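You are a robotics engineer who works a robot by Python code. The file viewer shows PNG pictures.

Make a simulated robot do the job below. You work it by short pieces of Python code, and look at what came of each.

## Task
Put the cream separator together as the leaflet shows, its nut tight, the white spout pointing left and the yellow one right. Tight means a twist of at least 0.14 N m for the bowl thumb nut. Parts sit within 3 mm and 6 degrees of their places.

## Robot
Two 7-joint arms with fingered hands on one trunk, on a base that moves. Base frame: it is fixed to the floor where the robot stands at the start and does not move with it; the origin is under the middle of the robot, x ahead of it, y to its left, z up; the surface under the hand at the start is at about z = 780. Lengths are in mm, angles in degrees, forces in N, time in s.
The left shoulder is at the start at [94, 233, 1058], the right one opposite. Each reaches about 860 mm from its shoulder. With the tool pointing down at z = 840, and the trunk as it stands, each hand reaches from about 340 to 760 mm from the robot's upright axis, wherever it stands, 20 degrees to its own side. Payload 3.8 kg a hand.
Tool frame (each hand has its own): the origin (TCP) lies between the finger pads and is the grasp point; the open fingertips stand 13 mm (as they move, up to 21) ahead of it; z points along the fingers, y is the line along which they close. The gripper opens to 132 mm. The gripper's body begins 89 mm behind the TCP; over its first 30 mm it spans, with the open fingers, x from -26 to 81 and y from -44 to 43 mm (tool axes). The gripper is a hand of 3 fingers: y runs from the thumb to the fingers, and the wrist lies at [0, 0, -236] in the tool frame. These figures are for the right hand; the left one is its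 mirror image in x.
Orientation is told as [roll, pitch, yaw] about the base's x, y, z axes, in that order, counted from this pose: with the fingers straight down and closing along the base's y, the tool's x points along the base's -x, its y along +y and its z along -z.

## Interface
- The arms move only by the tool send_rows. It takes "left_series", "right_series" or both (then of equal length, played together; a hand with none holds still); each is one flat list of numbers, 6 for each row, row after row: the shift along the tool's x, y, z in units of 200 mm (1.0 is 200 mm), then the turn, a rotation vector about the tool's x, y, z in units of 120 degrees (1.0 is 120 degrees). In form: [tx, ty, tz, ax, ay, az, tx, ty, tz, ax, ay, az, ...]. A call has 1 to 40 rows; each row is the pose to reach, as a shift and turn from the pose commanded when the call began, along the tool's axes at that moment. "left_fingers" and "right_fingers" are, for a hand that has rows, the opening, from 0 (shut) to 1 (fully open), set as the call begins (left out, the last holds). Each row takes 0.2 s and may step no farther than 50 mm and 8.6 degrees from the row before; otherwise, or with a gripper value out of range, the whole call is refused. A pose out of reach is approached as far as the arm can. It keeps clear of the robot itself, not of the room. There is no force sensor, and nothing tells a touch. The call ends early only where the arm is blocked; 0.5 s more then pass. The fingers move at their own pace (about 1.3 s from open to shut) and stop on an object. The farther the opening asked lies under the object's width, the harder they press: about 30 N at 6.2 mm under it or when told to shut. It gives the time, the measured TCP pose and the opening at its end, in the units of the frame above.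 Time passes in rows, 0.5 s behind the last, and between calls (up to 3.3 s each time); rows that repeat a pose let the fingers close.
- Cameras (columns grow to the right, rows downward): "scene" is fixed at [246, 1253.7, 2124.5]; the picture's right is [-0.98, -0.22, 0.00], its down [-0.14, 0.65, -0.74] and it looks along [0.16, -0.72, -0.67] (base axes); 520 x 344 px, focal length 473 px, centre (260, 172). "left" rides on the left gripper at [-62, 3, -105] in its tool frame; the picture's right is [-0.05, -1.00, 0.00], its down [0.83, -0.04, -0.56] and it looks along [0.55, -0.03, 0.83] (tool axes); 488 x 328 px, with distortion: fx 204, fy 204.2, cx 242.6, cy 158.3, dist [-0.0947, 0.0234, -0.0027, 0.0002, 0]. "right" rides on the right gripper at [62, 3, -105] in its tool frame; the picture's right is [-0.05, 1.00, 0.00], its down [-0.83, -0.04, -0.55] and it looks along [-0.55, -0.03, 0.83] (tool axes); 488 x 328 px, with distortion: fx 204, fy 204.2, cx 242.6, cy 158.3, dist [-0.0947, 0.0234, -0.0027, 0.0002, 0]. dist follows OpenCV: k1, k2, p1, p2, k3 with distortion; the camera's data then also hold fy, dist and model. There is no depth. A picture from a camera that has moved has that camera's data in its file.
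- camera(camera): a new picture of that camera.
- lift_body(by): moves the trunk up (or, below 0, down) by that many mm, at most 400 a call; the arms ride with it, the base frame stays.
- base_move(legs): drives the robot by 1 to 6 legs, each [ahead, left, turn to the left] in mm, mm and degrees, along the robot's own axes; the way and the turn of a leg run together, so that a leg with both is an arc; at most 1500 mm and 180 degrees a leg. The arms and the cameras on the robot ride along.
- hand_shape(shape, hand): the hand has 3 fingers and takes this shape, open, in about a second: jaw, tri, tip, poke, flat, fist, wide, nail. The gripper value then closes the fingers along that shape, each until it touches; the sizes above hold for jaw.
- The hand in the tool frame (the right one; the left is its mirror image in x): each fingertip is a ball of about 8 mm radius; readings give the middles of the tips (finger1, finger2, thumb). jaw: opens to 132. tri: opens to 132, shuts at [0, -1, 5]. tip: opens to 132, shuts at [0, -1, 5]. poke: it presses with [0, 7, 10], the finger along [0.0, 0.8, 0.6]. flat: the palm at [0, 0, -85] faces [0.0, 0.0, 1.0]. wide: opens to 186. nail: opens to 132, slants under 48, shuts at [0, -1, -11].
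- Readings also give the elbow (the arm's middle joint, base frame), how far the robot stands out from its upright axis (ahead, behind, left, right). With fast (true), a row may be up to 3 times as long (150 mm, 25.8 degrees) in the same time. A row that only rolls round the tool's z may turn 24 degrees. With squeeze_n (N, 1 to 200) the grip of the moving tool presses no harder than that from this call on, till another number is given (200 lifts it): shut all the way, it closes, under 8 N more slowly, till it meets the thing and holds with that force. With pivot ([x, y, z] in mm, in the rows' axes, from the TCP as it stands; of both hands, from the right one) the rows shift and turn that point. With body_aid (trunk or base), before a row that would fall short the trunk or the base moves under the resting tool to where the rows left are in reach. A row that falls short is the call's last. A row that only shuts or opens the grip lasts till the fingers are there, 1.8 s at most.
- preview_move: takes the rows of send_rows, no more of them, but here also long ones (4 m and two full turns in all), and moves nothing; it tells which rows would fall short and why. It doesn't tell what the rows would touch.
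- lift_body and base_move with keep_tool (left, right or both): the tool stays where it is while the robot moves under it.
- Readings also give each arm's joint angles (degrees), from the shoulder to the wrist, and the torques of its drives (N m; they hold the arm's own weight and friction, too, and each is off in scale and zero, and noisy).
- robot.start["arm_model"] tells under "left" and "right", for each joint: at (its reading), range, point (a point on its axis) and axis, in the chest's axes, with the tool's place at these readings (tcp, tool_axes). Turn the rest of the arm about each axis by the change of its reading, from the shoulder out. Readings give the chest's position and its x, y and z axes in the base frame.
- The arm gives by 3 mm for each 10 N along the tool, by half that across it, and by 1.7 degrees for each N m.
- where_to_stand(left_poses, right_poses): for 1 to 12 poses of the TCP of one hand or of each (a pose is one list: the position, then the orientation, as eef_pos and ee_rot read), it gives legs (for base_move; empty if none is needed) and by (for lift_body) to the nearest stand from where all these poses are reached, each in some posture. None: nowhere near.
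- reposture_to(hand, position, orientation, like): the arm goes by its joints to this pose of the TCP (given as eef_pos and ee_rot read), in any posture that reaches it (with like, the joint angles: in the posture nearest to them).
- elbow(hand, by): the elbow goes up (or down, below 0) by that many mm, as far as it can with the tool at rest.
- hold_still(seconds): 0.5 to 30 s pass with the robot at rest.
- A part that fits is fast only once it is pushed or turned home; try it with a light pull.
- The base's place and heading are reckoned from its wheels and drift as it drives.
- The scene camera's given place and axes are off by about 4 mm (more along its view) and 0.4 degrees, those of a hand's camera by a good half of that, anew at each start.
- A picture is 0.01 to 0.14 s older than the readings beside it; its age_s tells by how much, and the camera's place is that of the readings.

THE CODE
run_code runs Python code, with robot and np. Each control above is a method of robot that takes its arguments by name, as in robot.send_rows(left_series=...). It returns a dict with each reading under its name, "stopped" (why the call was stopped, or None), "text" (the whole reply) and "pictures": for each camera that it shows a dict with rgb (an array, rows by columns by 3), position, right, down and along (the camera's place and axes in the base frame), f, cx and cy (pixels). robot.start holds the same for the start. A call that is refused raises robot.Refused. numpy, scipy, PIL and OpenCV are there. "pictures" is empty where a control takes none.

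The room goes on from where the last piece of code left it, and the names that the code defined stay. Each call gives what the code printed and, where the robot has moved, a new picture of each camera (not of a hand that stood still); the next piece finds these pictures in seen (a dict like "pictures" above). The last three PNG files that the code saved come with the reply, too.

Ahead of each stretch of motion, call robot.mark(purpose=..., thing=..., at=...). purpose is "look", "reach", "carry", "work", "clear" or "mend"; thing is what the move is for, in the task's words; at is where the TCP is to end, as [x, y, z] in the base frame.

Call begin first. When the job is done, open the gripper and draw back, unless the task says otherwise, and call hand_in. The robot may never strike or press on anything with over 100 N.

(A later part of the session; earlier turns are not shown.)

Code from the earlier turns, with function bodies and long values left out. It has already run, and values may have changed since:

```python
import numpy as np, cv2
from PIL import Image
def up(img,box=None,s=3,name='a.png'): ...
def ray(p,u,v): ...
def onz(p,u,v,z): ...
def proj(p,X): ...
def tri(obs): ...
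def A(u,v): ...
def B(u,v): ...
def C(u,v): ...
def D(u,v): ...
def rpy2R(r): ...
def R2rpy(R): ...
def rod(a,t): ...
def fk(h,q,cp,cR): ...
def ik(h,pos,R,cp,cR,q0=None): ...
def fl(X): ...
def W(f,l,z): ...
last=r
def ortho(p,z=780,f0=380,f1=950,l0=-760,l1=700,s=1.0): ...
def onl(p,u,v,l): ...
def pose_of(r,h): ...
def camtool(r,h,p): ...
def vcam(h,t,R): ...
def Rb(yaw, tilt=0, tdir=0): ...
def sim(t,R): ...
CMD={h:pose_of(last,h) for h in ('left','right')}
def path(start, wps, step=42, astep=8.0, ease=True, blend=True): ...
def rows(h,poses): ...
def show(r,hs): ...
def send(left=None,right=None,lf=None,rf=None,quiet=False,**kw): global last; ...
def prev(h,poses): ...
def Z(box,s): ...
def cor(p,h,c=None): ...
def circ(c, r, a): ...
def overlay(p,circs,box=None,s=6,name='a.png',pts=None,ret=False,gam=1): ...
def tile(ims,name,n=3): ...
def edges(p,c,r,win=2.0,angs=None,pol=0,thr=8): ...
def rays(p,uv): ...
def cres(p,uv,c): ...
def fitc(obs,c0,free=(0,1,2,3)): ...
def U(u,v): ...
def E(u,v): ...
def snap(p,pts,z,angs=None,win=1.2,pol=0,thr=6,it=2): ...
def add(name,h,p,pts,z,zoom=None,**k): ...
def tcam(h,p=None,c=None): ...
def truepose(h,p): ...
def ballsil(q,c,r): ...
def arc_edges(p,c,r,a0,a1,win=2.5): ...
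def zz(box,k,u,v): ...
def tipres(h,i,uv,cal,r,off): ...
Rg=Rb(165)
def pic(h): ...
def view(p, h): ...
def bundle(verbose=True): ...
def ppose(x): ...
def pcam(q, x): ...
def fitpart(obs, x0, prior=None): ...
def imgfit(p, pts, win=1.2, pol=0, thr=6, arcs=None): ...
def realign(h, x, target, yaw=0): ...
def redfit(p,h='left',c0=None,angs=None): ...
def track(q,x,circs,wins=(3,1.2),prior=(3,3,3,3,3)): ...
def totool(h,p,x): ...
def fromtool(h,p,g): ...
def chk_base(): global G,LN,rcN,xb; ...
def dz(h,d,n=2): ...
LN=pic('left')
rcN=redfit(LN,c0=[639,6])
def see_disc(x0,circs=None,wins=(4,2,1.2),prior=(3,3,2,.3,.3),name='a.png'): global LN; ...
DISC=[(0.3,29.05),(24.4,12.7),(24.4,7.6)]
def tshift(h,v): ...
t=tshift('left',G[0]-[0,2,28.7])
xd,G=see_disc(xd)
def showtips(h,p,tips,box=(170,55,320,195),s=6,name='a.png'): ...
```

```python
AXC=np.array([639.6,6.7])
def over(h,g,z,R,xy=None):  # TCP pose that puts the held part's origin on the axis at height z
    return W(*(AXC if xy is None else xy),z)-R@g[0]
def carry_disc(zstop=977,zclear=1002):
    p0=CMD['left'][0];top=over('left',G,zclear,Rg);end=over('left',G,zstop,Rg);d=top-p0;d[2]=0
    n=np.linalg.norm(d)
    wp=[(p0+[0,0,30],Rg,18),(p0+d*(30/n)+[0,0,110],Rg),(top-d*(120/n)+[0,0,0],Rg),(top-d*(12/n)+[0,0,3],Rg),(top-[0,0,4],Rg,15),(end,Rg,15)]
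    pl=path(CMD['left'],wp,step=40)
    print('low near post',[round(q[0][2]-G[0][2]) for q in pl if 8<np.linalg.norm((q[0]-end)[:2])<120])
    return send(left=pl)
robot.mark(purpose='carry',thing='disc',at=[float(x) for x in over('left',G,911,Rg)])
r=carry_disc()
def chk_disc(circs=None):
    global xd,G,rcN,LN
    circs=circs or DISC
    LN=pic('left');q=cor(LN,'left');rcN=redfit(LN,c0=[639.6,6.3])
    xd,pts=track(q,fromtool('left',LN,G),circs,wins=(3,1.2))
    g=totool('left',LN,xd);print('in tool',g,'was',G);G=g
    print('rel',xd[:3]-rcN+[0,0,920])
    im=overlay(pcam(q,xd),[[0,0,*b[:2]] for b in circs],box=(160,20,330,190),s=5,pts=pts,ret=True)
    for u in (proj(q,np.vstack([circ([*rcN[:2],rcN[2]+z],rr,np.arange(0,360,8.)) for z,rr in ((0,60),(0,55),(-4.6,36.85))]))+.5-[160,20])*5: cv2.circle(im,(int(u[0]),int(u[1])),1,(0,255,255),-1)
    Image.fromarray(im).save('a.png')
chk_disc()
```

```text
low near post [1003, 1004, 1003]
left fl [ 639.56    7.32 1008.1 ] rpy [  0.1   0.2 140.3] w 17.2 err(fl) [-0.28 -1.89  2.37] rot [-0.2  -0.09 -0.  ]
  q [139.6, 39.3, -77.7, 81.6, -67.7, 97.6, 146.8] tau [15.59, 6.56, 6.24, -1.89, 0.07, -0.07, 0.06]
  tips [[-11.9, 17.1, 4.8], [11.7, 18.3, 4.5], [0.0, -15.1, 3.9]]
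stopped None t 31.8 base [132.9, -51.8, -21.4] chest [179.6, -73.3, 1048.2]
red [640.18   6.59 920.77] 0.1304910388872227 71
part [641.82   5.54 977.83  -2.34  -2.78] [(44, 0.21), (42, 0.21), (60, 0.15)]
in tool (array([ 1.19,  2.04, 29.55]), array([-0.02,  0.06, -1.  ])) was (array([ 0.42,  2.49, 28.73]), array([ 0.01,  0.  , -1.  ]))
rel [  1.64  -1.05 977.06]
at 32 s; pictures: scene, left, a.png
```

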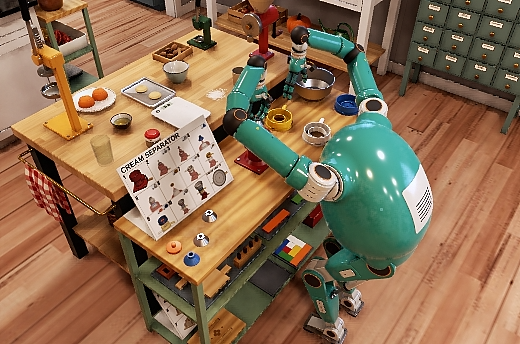

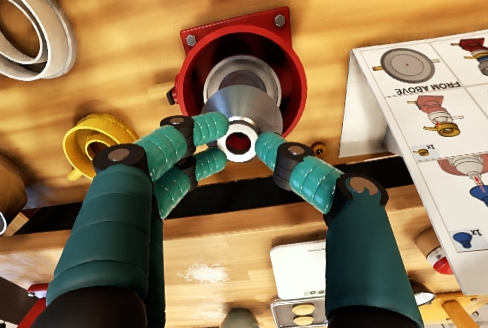

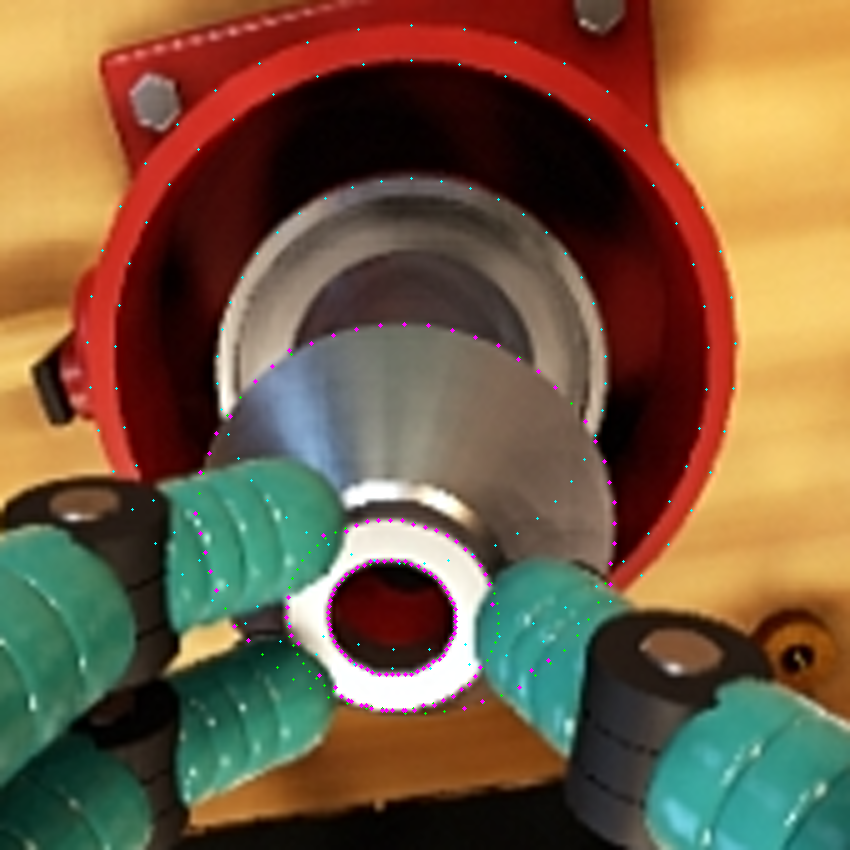

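```python
def slide(x,zs,h='left'):
    dzz=rcN[2]-920
    wp=[(*realign(h,x,[rcN[0],rcN[1],z+dzz*.5]),st) for z,st in zs]
    return path(CMD[h],wp,ease=False,blend=False,astep=4)
r=send(left=slide(xd,[(975,3),(957,7),(920,14),(912.5,6)]))
chk_disc()
```

```text
left fl [640.21  10.92 942.3 ] rpy [  3.2  -1.3 140.5] w 17.2 err(fl) [ 0.88 -0.69  1.67] rot [-0.08 -0.24  0.24]
  q [132.5, 41.4, -78.8, 87.3, -70.2, 90.6, 147.8] tau [15.4, 5.28, 6.08, -1.79, 0.17, 0.16, -0.06]
  tips [[-11.9, 17.1, 4.8], [11.7, 18.3, 4.5], [0.0, -15.1, 3.9]]
stopped None t 33.8 base [132.9, -51.8, -21.4] chest [179.5, -73.3, 1048.2]
red [638.76   6.43 919.97] 0.10965928701693814 67
part [638.55   7.72 912.4   -0.09  -0.2 ] [(41, 0.15), (33, 0.39), (36, 0.24)]
in tool (array([ 1.15,  2.15, 29.55]), array([-0.02,  0.06, -1.  ])) was (array([ 1.19,  2.04, 29.55]), array([-0.02,  0.06, -1.  ]))
rel [ -0.21   1.29 912.43]
at 34 s; pictures: scene, left, a.png
```

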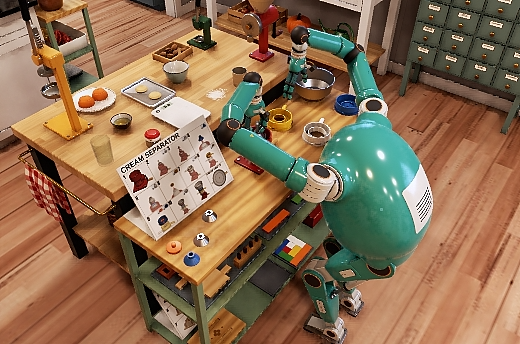

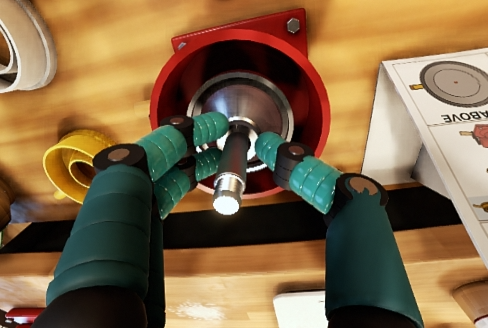

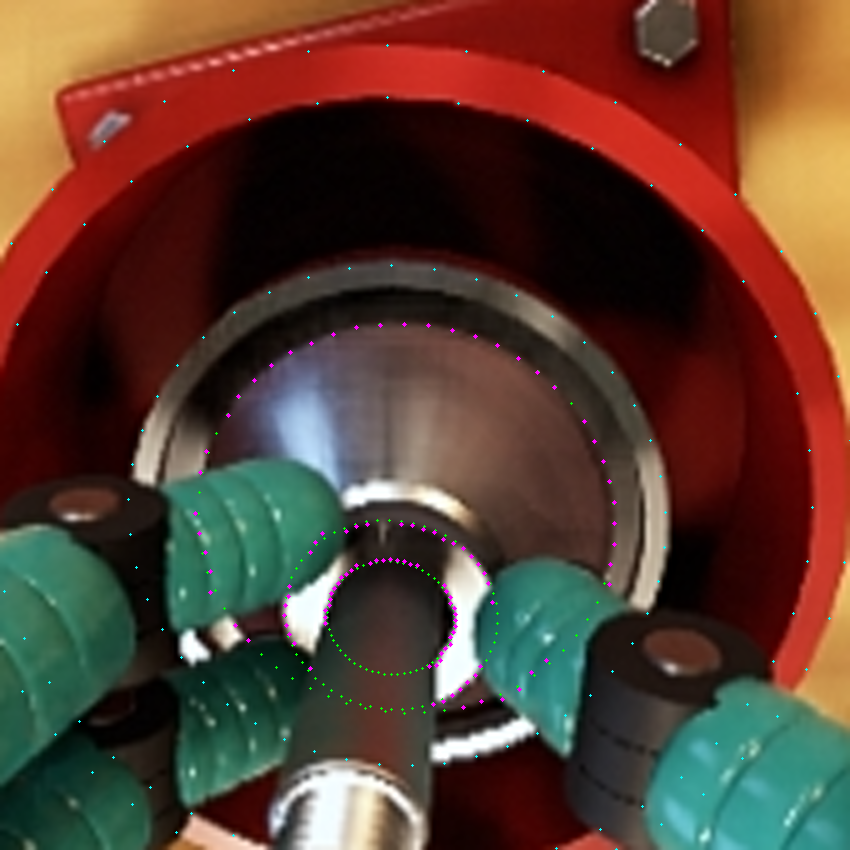

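```python
def release_and_check(zexp,circs=None,name='e.png',op=44):
    circs=circs or DISC
    p,R=CMD['left']
    robot.mark(purpose='clear',thing='disc',at=[float(x) for x in p+[0,0,25]])
    send(left=[(p,R),(p+[0,0,1],R),(p+[0,0,8],R),(p+[0,0,25],R)],lf=op/132,quiet=True)
    L=pic('left');q=cor(L,'left');rc=redfit(L,c0=[639.6,6.3])
    x,pts=track(q,[rc[0],rc[1],zexp,0,0],[(*c[:2],np.arange(70,275,5.)) for c in circs],wins=(3,1.2),prior=(1,1,3,2,2))
    print('seated rel',x[:3]-rc+[0,0,920],x[3:])
    overlay(pcam(q,x),[[0,0,*b[:2]] for b in circs],box=(170,30,320,200),s=5,pts=pts,name=name);return L
def reach_disc(f,l,z=813,R=None,thing='disc'):
    R=Rg if R is None else R
    tg=W(f,l,z)-R@np.array([0,2,0.]);p=CMD['left'][0];up_=W(639,8,1020);d=tg-up_;d[2]=0;n=np.linalg.norm(d)
    pl=path(CMD['left'],[(up_,Rg,34),(up_+d*(85/n)+[-15,0,-4],Rg),(tg-d*(45/n)+[0,0,95],R),(tg+[0,0,32],R),(tg,R,18)])
    robot.mark(purpose='reach',thing=thing,at=[float(x) for x in tg-[0,0,4]])
    return pl
La=release_and_check(910.5)
pl=reach_disc(586.3,381)
print([fl(q[0]).round().tolist() for q in pl])
```

```text
red [639.49   6.64 920.77] 0.11458978959874407 67
part [639.27   7.84 912.76   0.14  -0.26] [(37, 0.08), (28, 0.22), (39, 0.16)]
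seated rel [ -0.21   1.2  911.99] [ 0.14 -0.26]
e.png box (170, 30, 320, 200) s 5
[[639.0, 10.0, 985.0], [636.0, 17.0, 1011.0], [627.0, 45.0, 1018.0], [616.0, 84.0, 1013.0], [611.0, 122.0, 1001.0], [608.0, 159.0, 985.0], [605.0, 197.0, 969.0], [602.0, 234.0, 953.0], [598.0, 272.0, 937.0], [595.0, 309.0, 920.0], [592.0, 342.0, 898.0], [589.0, 367.0, 868.0], [587.0, 381.0, 841.0], [587.0, 383.0, 822.0], [587.0, 383.0, 813.0]]
at 36 s; pictures: scene, left, e.png
```

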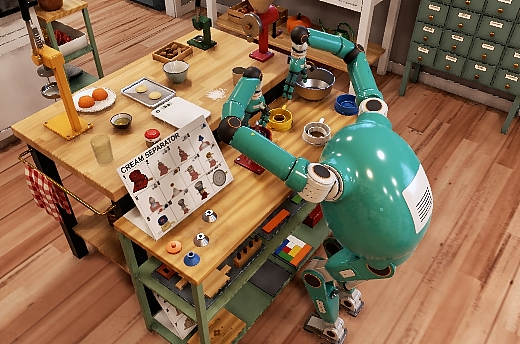

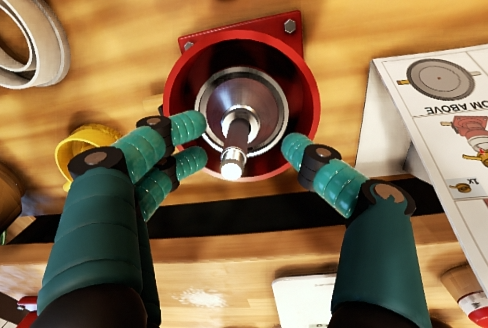

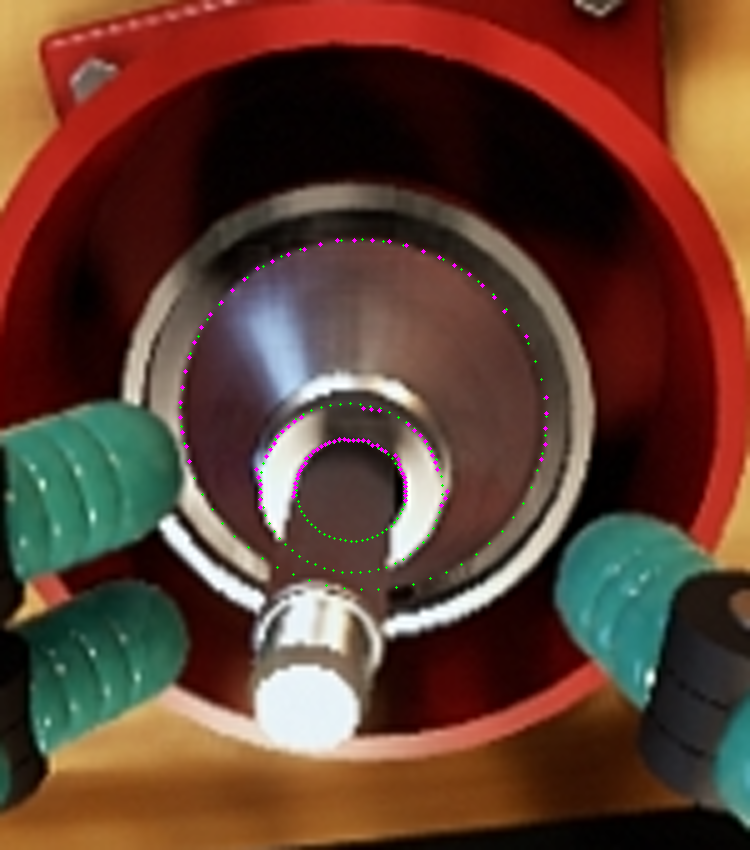

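```python
r=send(left=pl)
xd,G=see_disc([586.3,381,780,0,0])
```

```text
left fl [585.91 381.21 812.6 ] rpy [  0.2   0.2 140.4] w 44.2 err(fl) [-0.91 -1.72 -0.4 ] rot [-0.28 -0.03  0.1 ]
  q [108.1, 96.7, -85.8, 114.7, -82.4, 75.3, 113.8] tau [8.49, 6.64, 6.8, -0.67, 0.22, 0.06, 0.03]
  tips [[-12.6, 30.1, 4.6], [12.4, 29.9, 5.2], [-0.4, -30.8, 4.2]]
stopped None t 39.2 base [132.9, -51.7, -21.4] chest [177.9, -72.1, 1049.7]
part [587.09 380.72 780.99   0.14  -0.06] [(52, 0.19), (60, 0.11), (60, 0.21)]
in tool (array([-0.16,  1.28, 31.33]), array([ 0.01,  0.01, -1.  ]))
a.png box (170, 55, 320, 195) s 6
at 39 s; pictures: scene, left, a.png
```

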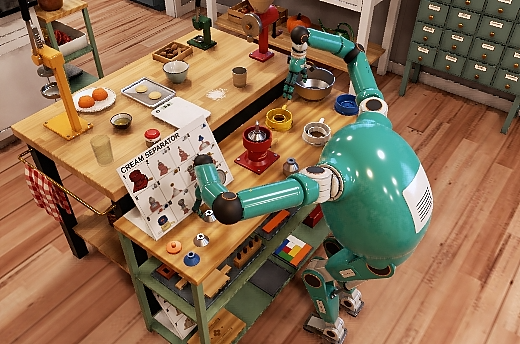

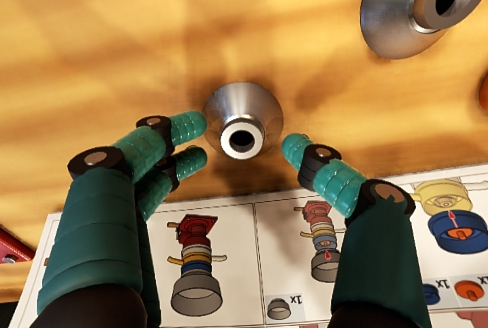

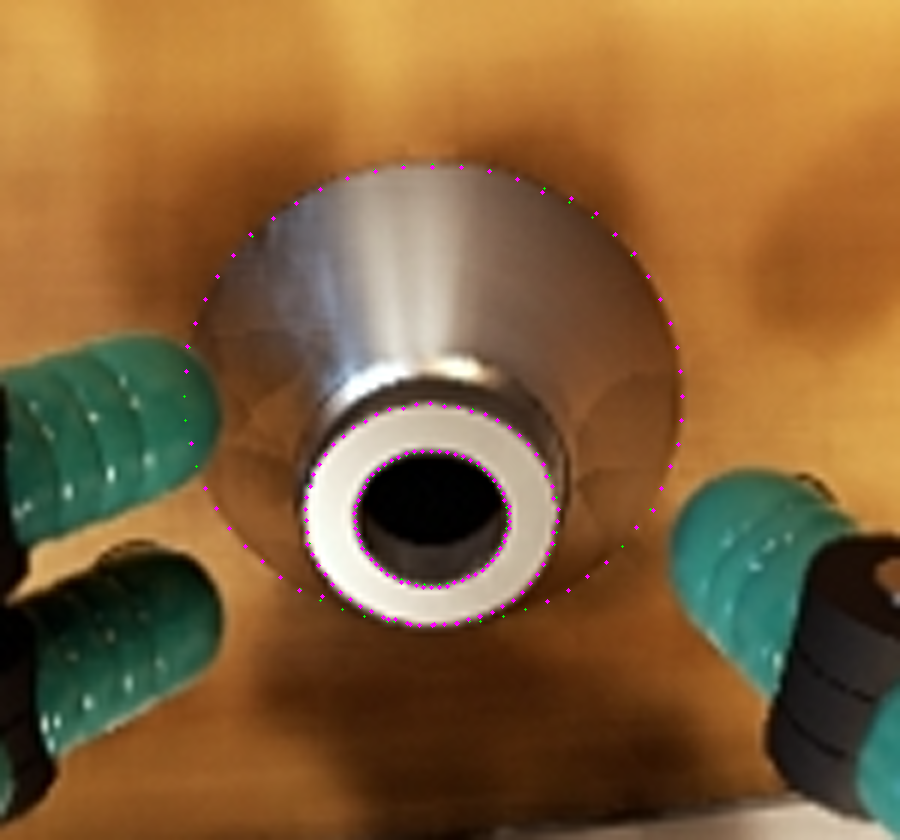

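```python
t=tshift('left',G[0]-[0,2.3,28.2])
r=send(left=[t,t,t],lf=0,squeeze_n=12)
xd,G=see_disc(xd)
```

```text
left fl [586.86 382.75 810.1 ] rpy [  0.3   0.2 140.4] w 19.0 err(fl) [-0.07 -1.21  0.23] rot [-0.36  0.04  0.1 ]
  q [107.7, 96.7, -85.8, 114.6, -82.6, 75.0, 113.6] tau [9.44, 6.48, 6.48, -0.91, 0.17, 0.03, 0.01]
  tips [[-11.9, 18.1, 4.9], [11.8, 19.0, 3.5], [0.5, -17.1, 3.7]]
stopped None t 40.3 base [132.9, -51.7, -21.4] chest [177.9, -72.0, 1049.6]
part [586.56 381.54 781.45   0.25  -0.19] [(45, 0.11), (54, 0.23), (60, 0.21)]
in tool (array([-0.14,  2.5 , 28.85]), array([ 0.01,  0.01, -1.  ]))
a.png box (170, 55, 320, 195) s 6
at 40 s; pictures: scene, left, a.png
```

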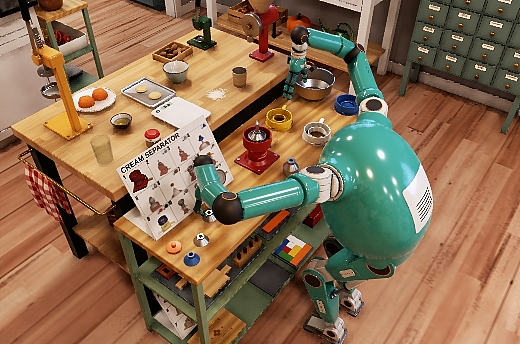

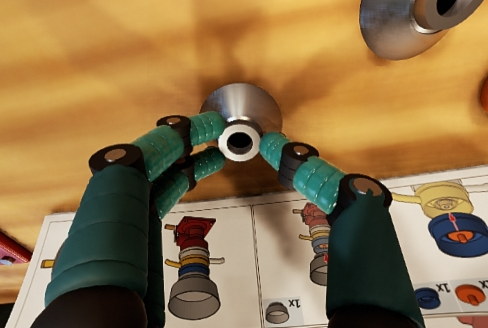

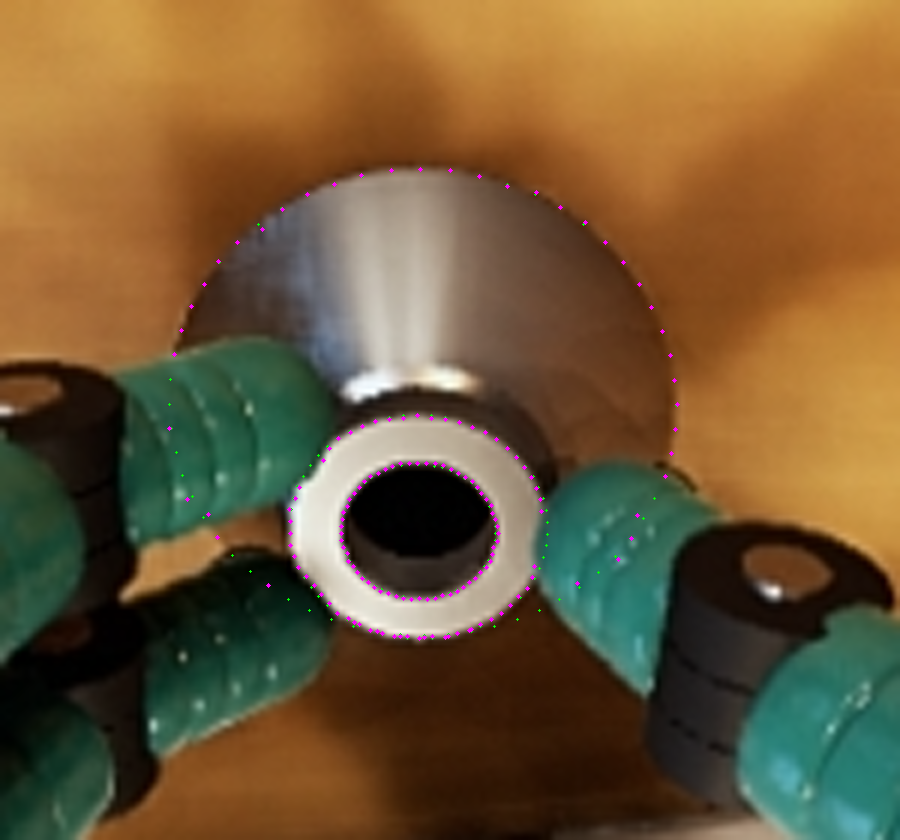

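```python
Ld3=LN
robot.mark(purpose='carry',thing='disc',at=[float(x) for x in over('left',G,919,Rg)])
r=carry_disc()
chk_disc()
```

```text
low near post [1003, 1004, 1003]
left fl [ 640.19    7.61 1005.8 ] rpy [  0.2   0.2 140.4] w 16.5 err(fl) [-0.19 -1.46 -0.05] rot [-0.28 -0.03  0.1 ]
  q [138.4, 39.2, -76.6, 82.0, -68.6, 97.9, 147.2] tau [15.57, 6.51, 6.6, -1.84, 0.12, -0.08, 0.04]
  tips [[-12.0, 16.8, 4.8], [12.4, 16.9, 4.5], [0.0, -14.9, 4.0]]
stopped None t 44.1 base [132.9, -51.8, -21.4] chest [177.9, -72.0, 1050.1]
red [638.89   5.86 920.07] 0.15947828415621446 71
part [638.9    5.21 976.88  -0.5   -2.05] [(48, 0.19), (40, 0.11), (60, 0.11)]
in tool (array([ 0.02,  2.01, 29.29]), array([ 0.01,  0.04, -1.  ])) was (array([-0.14,  2.5 , 28.85]), array([ 0.01,  0.01, -1.  ]))
rel [  0.    -0.65 976.81]
at 44 s; pictures: scene, left, a.png
```

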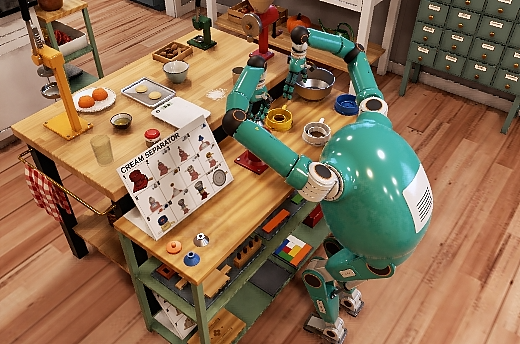

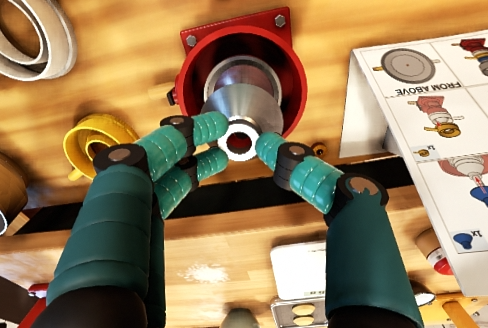

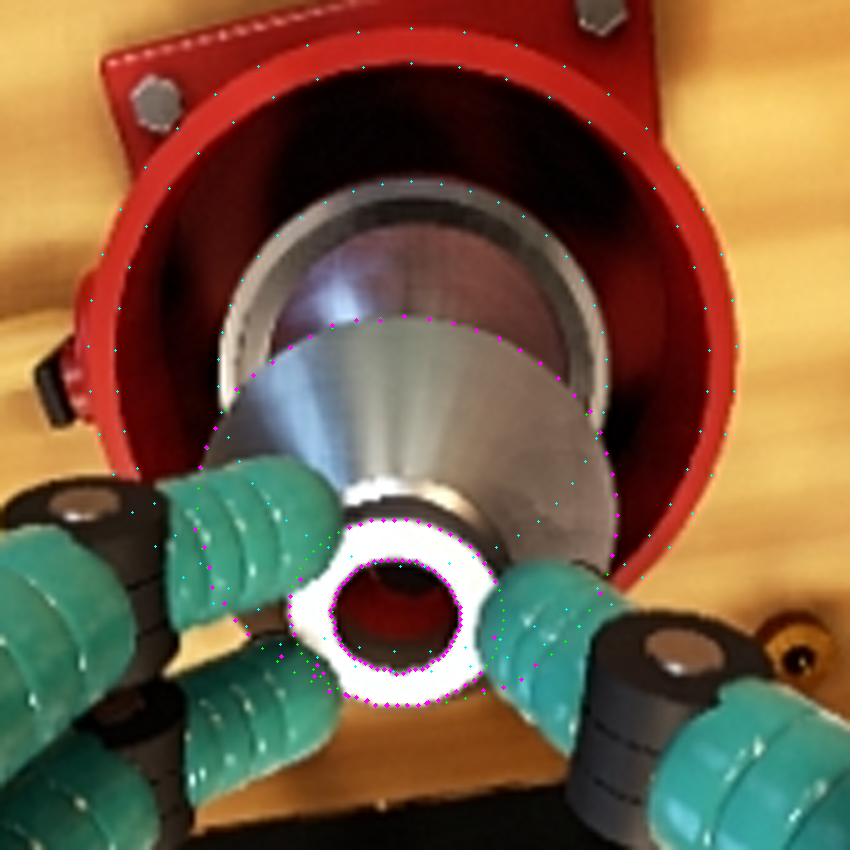

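```python
rcN[1]-=0.5
r=send(left=slide(xd,[(975,3),(957,7),(927,14),(919.5,6)]))
chk_disc()
if abs(xd[2]-rcN[2]+920-919.5)<2.5: La=release_and_check(919)
```

```text
left fl [639.38  10.1  950.8 ] rpy [  2.2   0.2 140.4] w 16.7 err(fl) [-1.25 -0.16  2.47] rot [-0.17 -0.06  0.1 ]
  q [133.8, 41.0, -79.1, 87.6, -70.9, 90.9, 148.5] tau [13.58, 5.58, 5.34, -0.99, 0.15, 0.15, 0.04]
  tips [[-12.0, 16.8, 4.8], [12.4, 16.9, 4.5], [0.6, -16.4, 3.9]]
stopped None t 45.7 base [132.9, -51.8, -21.4] chest [178.6, -72.6, 1050.7]
red [640.87   6.05 920.66] 0.1717713254225933 68
part [641.25   6.51 921.91   0.4   -0.04] [(41, 0.2), (35, 0.29), (34, 0.16)]
in tool (array([ 0.15,  1.83, 29.58]), array([ 0.01,  0.04, -1.  ])) was (array([ 0.02,  2.01, 29.29]), array([ 0.01,  0.04, -1.  ]))
rel [  0.38   0.46 921.26]
red [639.44   6.77 920.78] 0.10595704425564137 74
part [639.71   7.57 923.81  -4.64   0.96] [(37, 0.12), (29, 0.14), (31, 0.49)]
seated rel [  0.27   0.8  923.03] [-4.64  0.96]
e.png box (170, 30, 320, 200) s 5
at 48 s; pictures: scene, left, a.png, e.png
```

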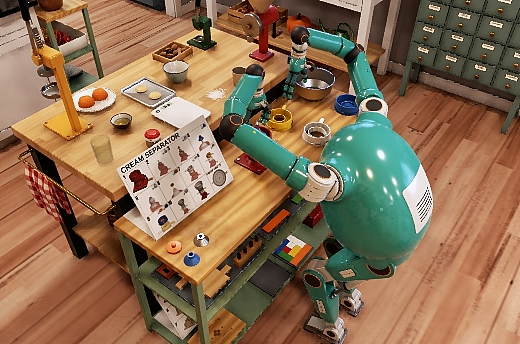

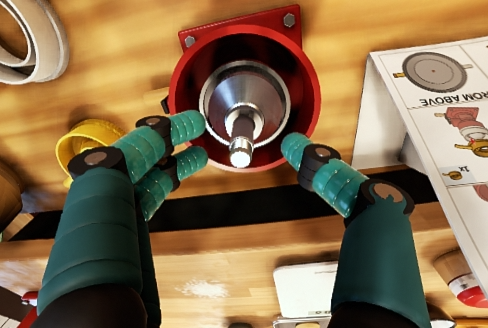

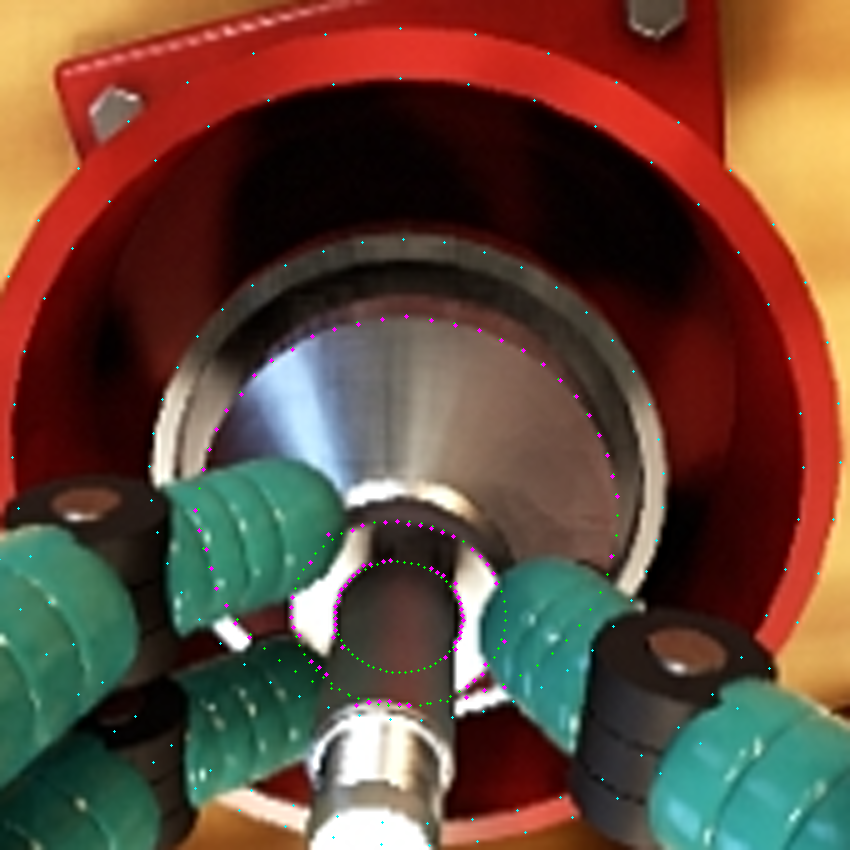

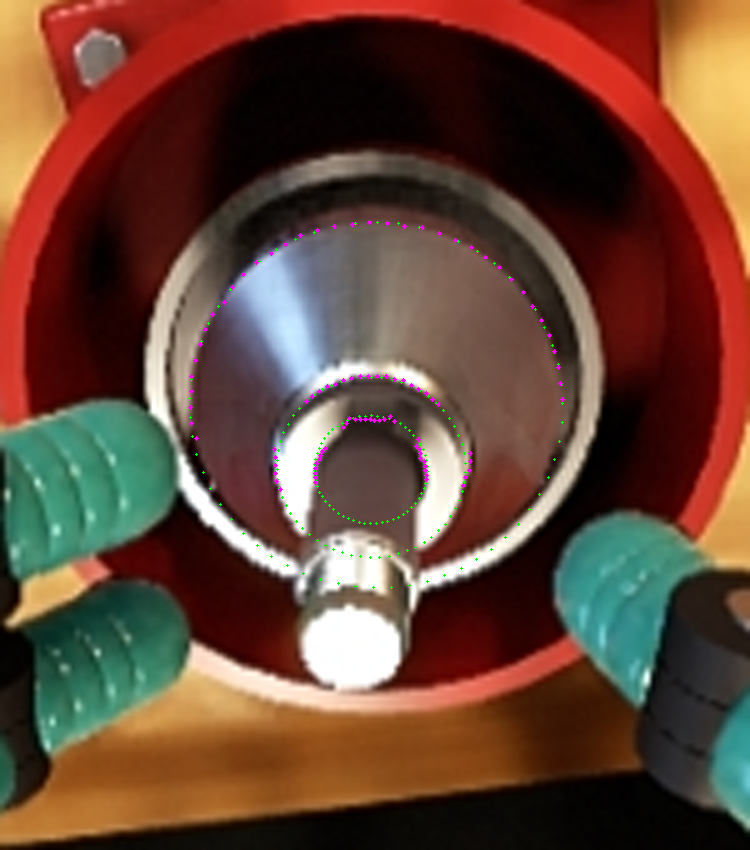

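```python
q=cor(La,'left');rc=redfit(La,c0=[639.6,6.3])
x,pts=track(q,[rc[0],rc[1]+.5,921.8,0,0],[(*DISC[0],np.arange(70,275,5.)),(*DISC[1],np.r_[np.arange(50,130,5.),np.arange(215,290,5.)],-1),(*DISC[2],np.arange(70,275,5.),1)],wins=(1.5,1.),prior=(1,1,3,1,1))
print(x[:3]-rc+[0,0,920])
overlay(pcam(q,x),[[0,0,*b[:2]] for b in DISC],box=(195,55,295,160),s=9,pts=pts)
q=cor(Ld3,'left')
x3,pts=track(q,[533.8,487.2,780.5,0,0],DISC,wins=(5,2,1.2),prior=(3,3,1,.3,.3))
overlay(pcam(q,x3),[[0,0,*b[:2]] for b in DISC],box=(350,0,488,70),s=7,pts=pts,name='b.png')
```

```text
red [639.44   6.77 920.78] 0.10595704425564137 74
part [639.62   7.52 922.43  -0.02  -0.14] [(39, 0.1), (28, 0.27), (33, 0.12)]
[  0.18   0.76 921.65]
a.png box (195, 55, 295, 160) s 9
part [534.04 487.33 782.29   0.09   0.04] [(26, 0.16), (22, 0.46), (19, 0.09)]
b.png box (350, 0, 488, 70) s 7
at 48 s; pictures: a.png, b.png
```

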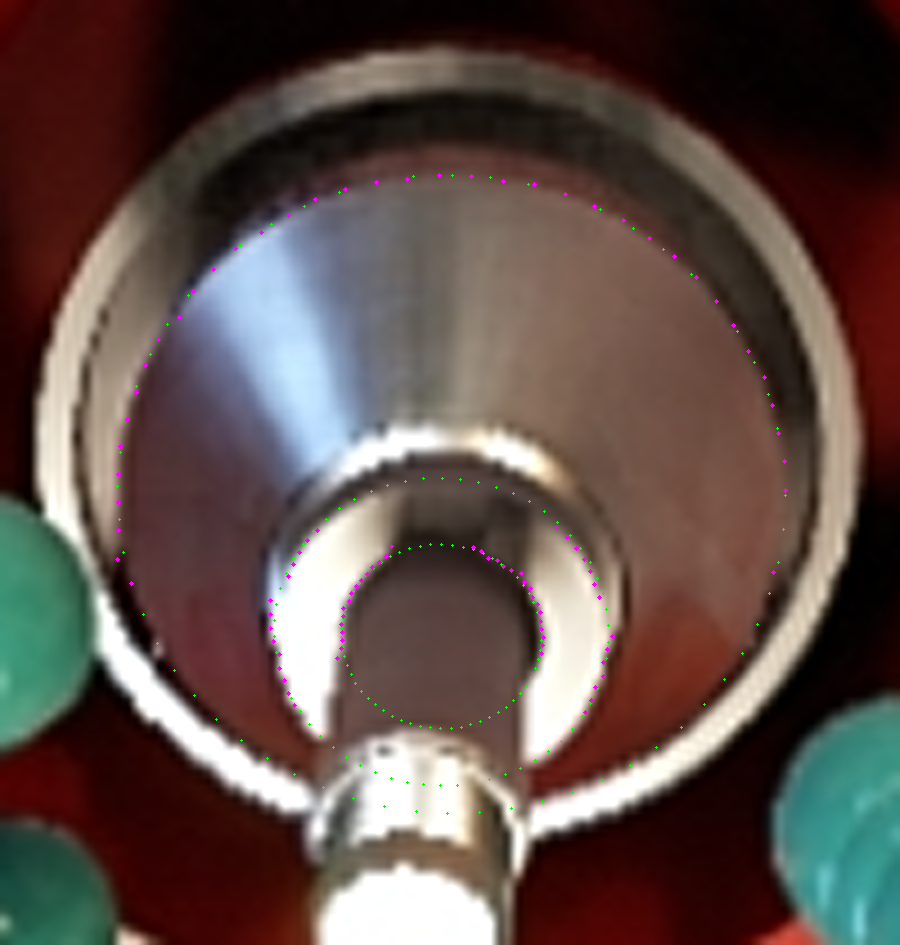

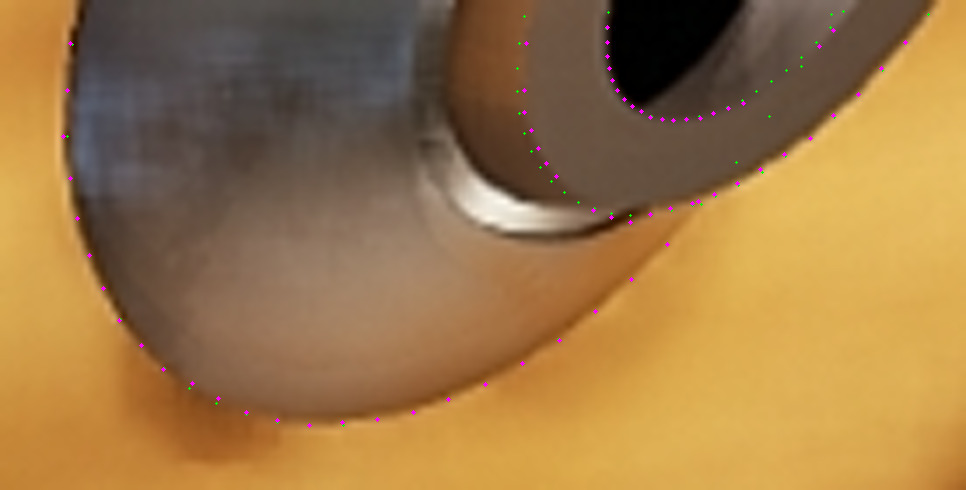

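```python
pl=reach_disc(534,487.3)
r=send(left=pl)
xd,G=see_disc([534,487.3,781,0,0])
```

```text
left fl [533.8  487.57 811.5 ] rpy [  0.1  -0.1 140.4] w 43.0 err(fl) [-0.72 -1.67 -1.5 ] rot [-0.01  0.14  0.1 ]
  q [100.0, 112.7, -84.5, 113.4, -78.9, 71.7, 94.8] tau [5.56, 7.5, 6.39, -1.61, 0.17, 0.06, -0.06]
  tips [[-12.2, 29.4, 4.6], [11.9, 29.5, 5.4], [0.5, -31.5, 4.1]]
stopped None t 51.6 base [132.9, -51.7, -21.4] chest [177.9, -72.2, 1049.0]
part [535.17 488.72 780.81   0.34  -0.02] [(55, 0.13), (60, 0.21), (60, 0.22)]
in tool (array([ 1.03,  0.14, 30.25]), array([ 0.01,  0.  , -1.  ]))
a.png box (170, 55, 320, 195) s 6
at 52 s; pictures: scene, left, a.png
```

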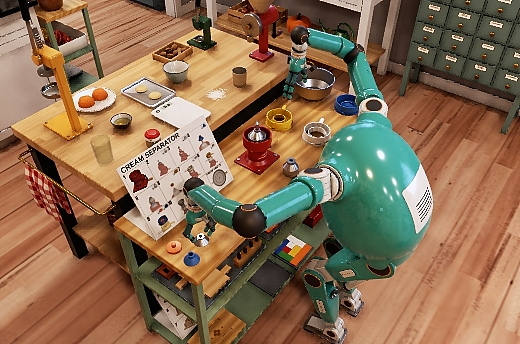

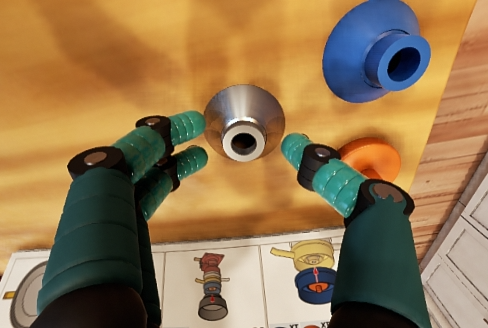

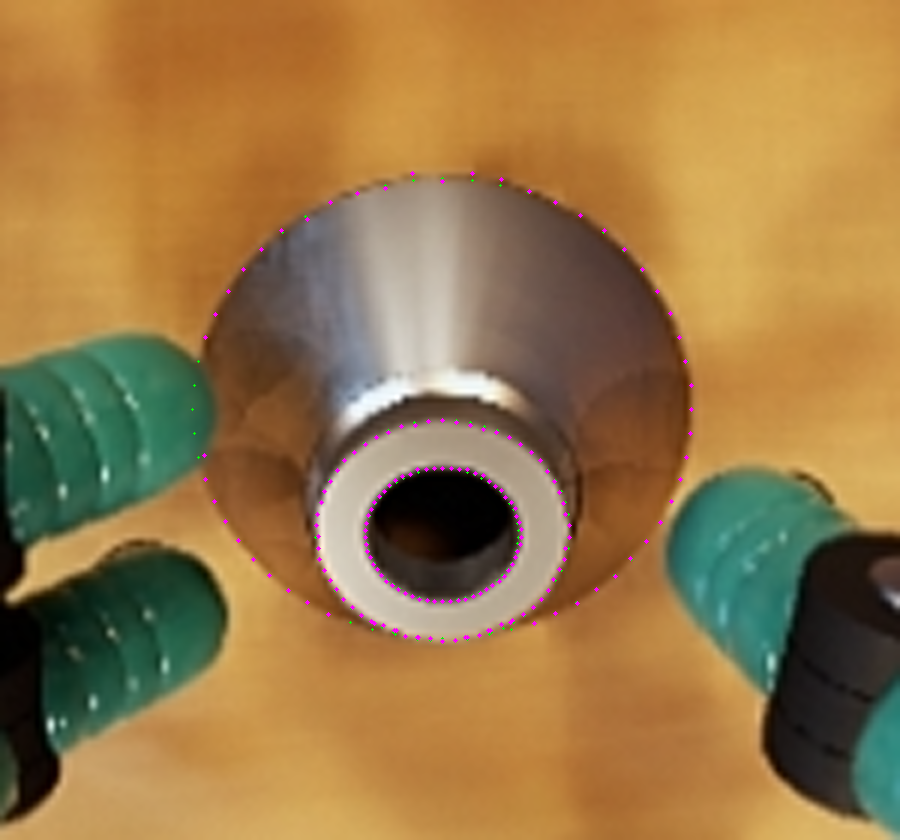

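```python
Lbl=LN
t=tshift('left',G[0]-[0,2.3,28.2])
r=send(left=[t,t,t],lf=0,squeeze_n=12)
xd,G=see_disc(xd,name='b.png')
if 15<r['left_gripper_width']<24 and abs(G[0][2]-28.5)<1.2:
    robot.mark(purpose='carry',thing='disc',at=[float(x) for x in over('left',G,931,Rg)])
    r=carry_disc()
    chk_disc()
```

```text
left fl [533.74 489.85 809.4 ] rpy [  0.1  -0.1 140.5] w 16.1 err(fl) [-2.33 -1.2  -1.55] rot [-0.01  0.14  0.2 ]
  q [99.8, 112.6, -84.6, 112.9, -78.9, 71.4, 94.4] tau [5.75, 7.84, 6.22, -1.33, 0.11, 0.12, -0.04]
  tips [[-12.7, 18.0, 6.1], [11.9, 17.9, 5.3], [0.2, -18.1, 5.5]]
stopped None t 52.7 base [132.9, -51.8, -21.4] chest [177.9, -72.2, 1049.1]
part [533.84 487.6  780.55   0.4   -0.16] [(52, 0.23), (53, 0.23), (60, 0.21)]
in tool (array([ 0.16,  1.76, 28.29]), array([ 0.01,  0.  , -1.  ]))
b.png box (170, 55, 320, 195) s 6
low near post [1002, 1004, 1003]
left fl [ 637.44    8.33 1006.6 ] rpy [  0.1  -0.1 140.5] w 16.9 err(fl) [-2.46 -0.11  1.31] rot [-0.01  0.14  0.2 ]
  q [139.4, 39.5, -77.8, 82.1, -67.4, 97.4, 147.0] tau [15.48, 6.43, 6.38, -1.95, 0.11, -0.03, 0.05]
  tips [[-12.7, 17.0, 4.1], [11.3, 16.7, 5.0], [-0.1, -16.1, 4.2]]
stopped None t 56.9 base [132.9, -51.7, -21.4] chest [178.0, -73.4, 1049.7]
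red [639.8    7.37 920.33] 0.14587035100398874 68
part [638.2    7.78 978.15   0.26  -3.42] [(45, 0.23), (43, 0.13), (60, 0.12)]
in tool (array([ 0.1 ,  1.4 , 28.69]), array([ 0.02,  0.06, -1.  ])) was (array([ 0.16,  1.76, 28.29]), array([ 0.01,  0.  , -1.  ]))
rel [ -1.6    0.41 977.82]
at 57 s; pictures: scene, left, b.png, a.png
```

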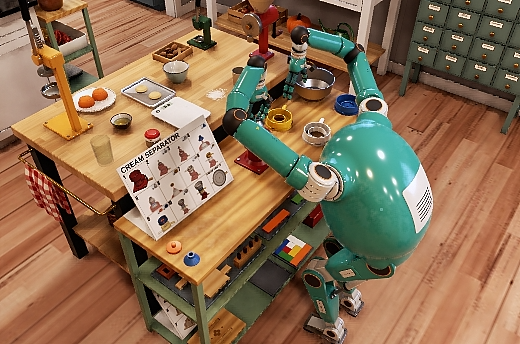

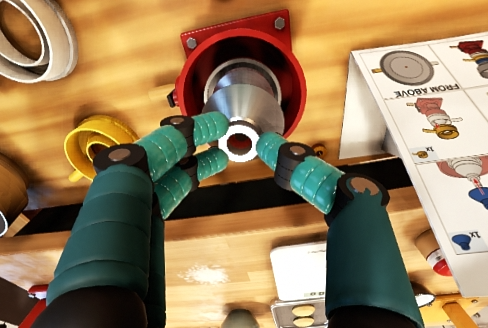

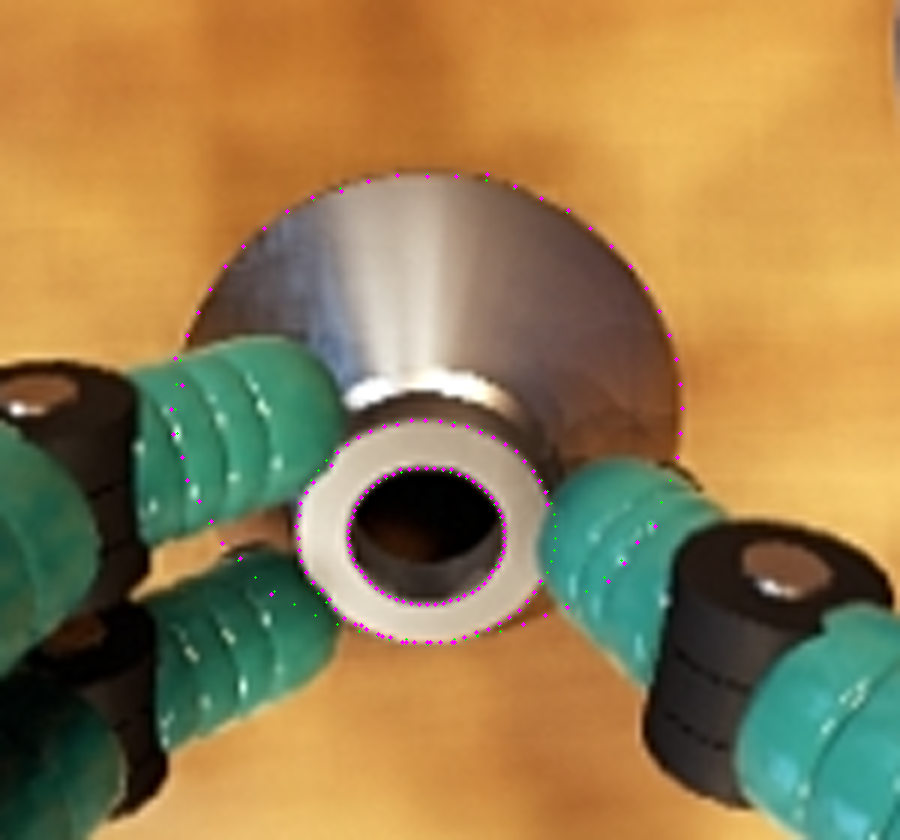

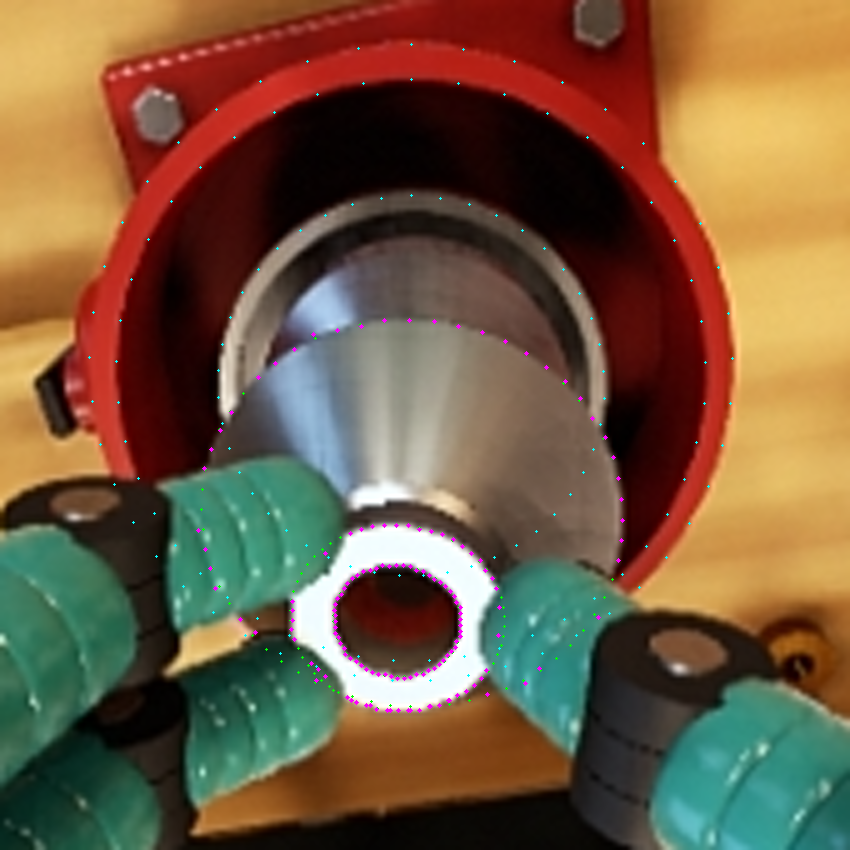

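```python
rcN[1]-=0.5
r=send(left=slide(xd,[(975,3),(957,7),(938,12),(930.8,6)]))
chk_disc()
def release_and_check(zexp,circs,name='e.png',op=44,thing='disc',rise=25):
    p,R=CMD['left']
    robot.mark(purpose='clear',thing=thing,at=[float(x) for x in p+[0,0,rise]])
    send(left=[(p,R),(p+[0,0,1],R),(p+[0,0,8],R),(p+[0,0,rise],R)],lf=op/132,quiet=True)
    L=pic('left');q=cor(L,'left');rc=redfit(L,c0=[639.6,6.3])
    x,pts=track(q,[rc[0],rc[1]+.4,zexp+rc[2]-920,0,0],circs,wins=(1.8,1.),prior=(1,1,3,1.5,1.5))
    print('seated rel',x[:3]-rc+[0,0,920],x[3:])
    overlay(pcam(q,x),[[0,0,*b[:2]] for b in circs],box=(180,40,310,180),s=6,pts=pts,name=name);return L
DS=[(*DISC[0],np.arange(70,275,5.)),(*DISC[1],np.r_[np.arange(50,130,5.),np.arange(215,290,5.)],-1),(*DISC[2],np.arange(70,275,5.),1)]
if abs(xd[2]-rcN[2]+920-930.8)<2.5: La=release_and_check(930.8,DS)
up(Lbl['rgb'],(310,0,440,115),8,'b.png')
```

```text
left fl [640.84   9.78 959.5 ] rpy [  3.5   1.2 140.4] w 16.9 err(fl) [-0.53  0.63  1.48] rot [-0.24  0.11  0.06]
  q [134.0, 42.2, -78.3, 88.6, -70.7, 90.2, 148.6] tau [14.48, 5.95, 5.96, -1.49, 0.05, -0.05, 0.03]
  tips [[-12.7, 17.0, 4.1], [11.3, 16.7, 5.0], [-0.1, -16.1, 4.2]]
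stopped None t 58.7 base [132.9, -51.7, -21.4] chest [177.8, -73.4, 1049.8]
red [639.59   6.71 920.98] 0.1471626755489864 69
part [640.4    7.22 931.39   0.12  -0.49] [(38, 0.19), (32, 0.24), (44, 0.23)]
in tool (array([-0.01,  1.18, 28.86]), array([ 0.03,  0.07, -1.  ])) was (array([ 0.1 ,  1.4 , 28.69]), array([ 0.02,  0.06, -1.  ]))
rel [  0.8    0.51 930.41]
red [639.41   7.42 921.2 ] 0.11015370774307806 78
part [640.07   8.18 932.16  -0.17  -0.48] [(36, 0.11), (26, 0.2), (32, 0.16)]
seated rel [  0.67   0.76 930.96] [-0.17 -0.48]
e.png box (180, 40, 310, 180) s 6
at 61 s; pictures: scene, left, a.png, e.png, b.png
```

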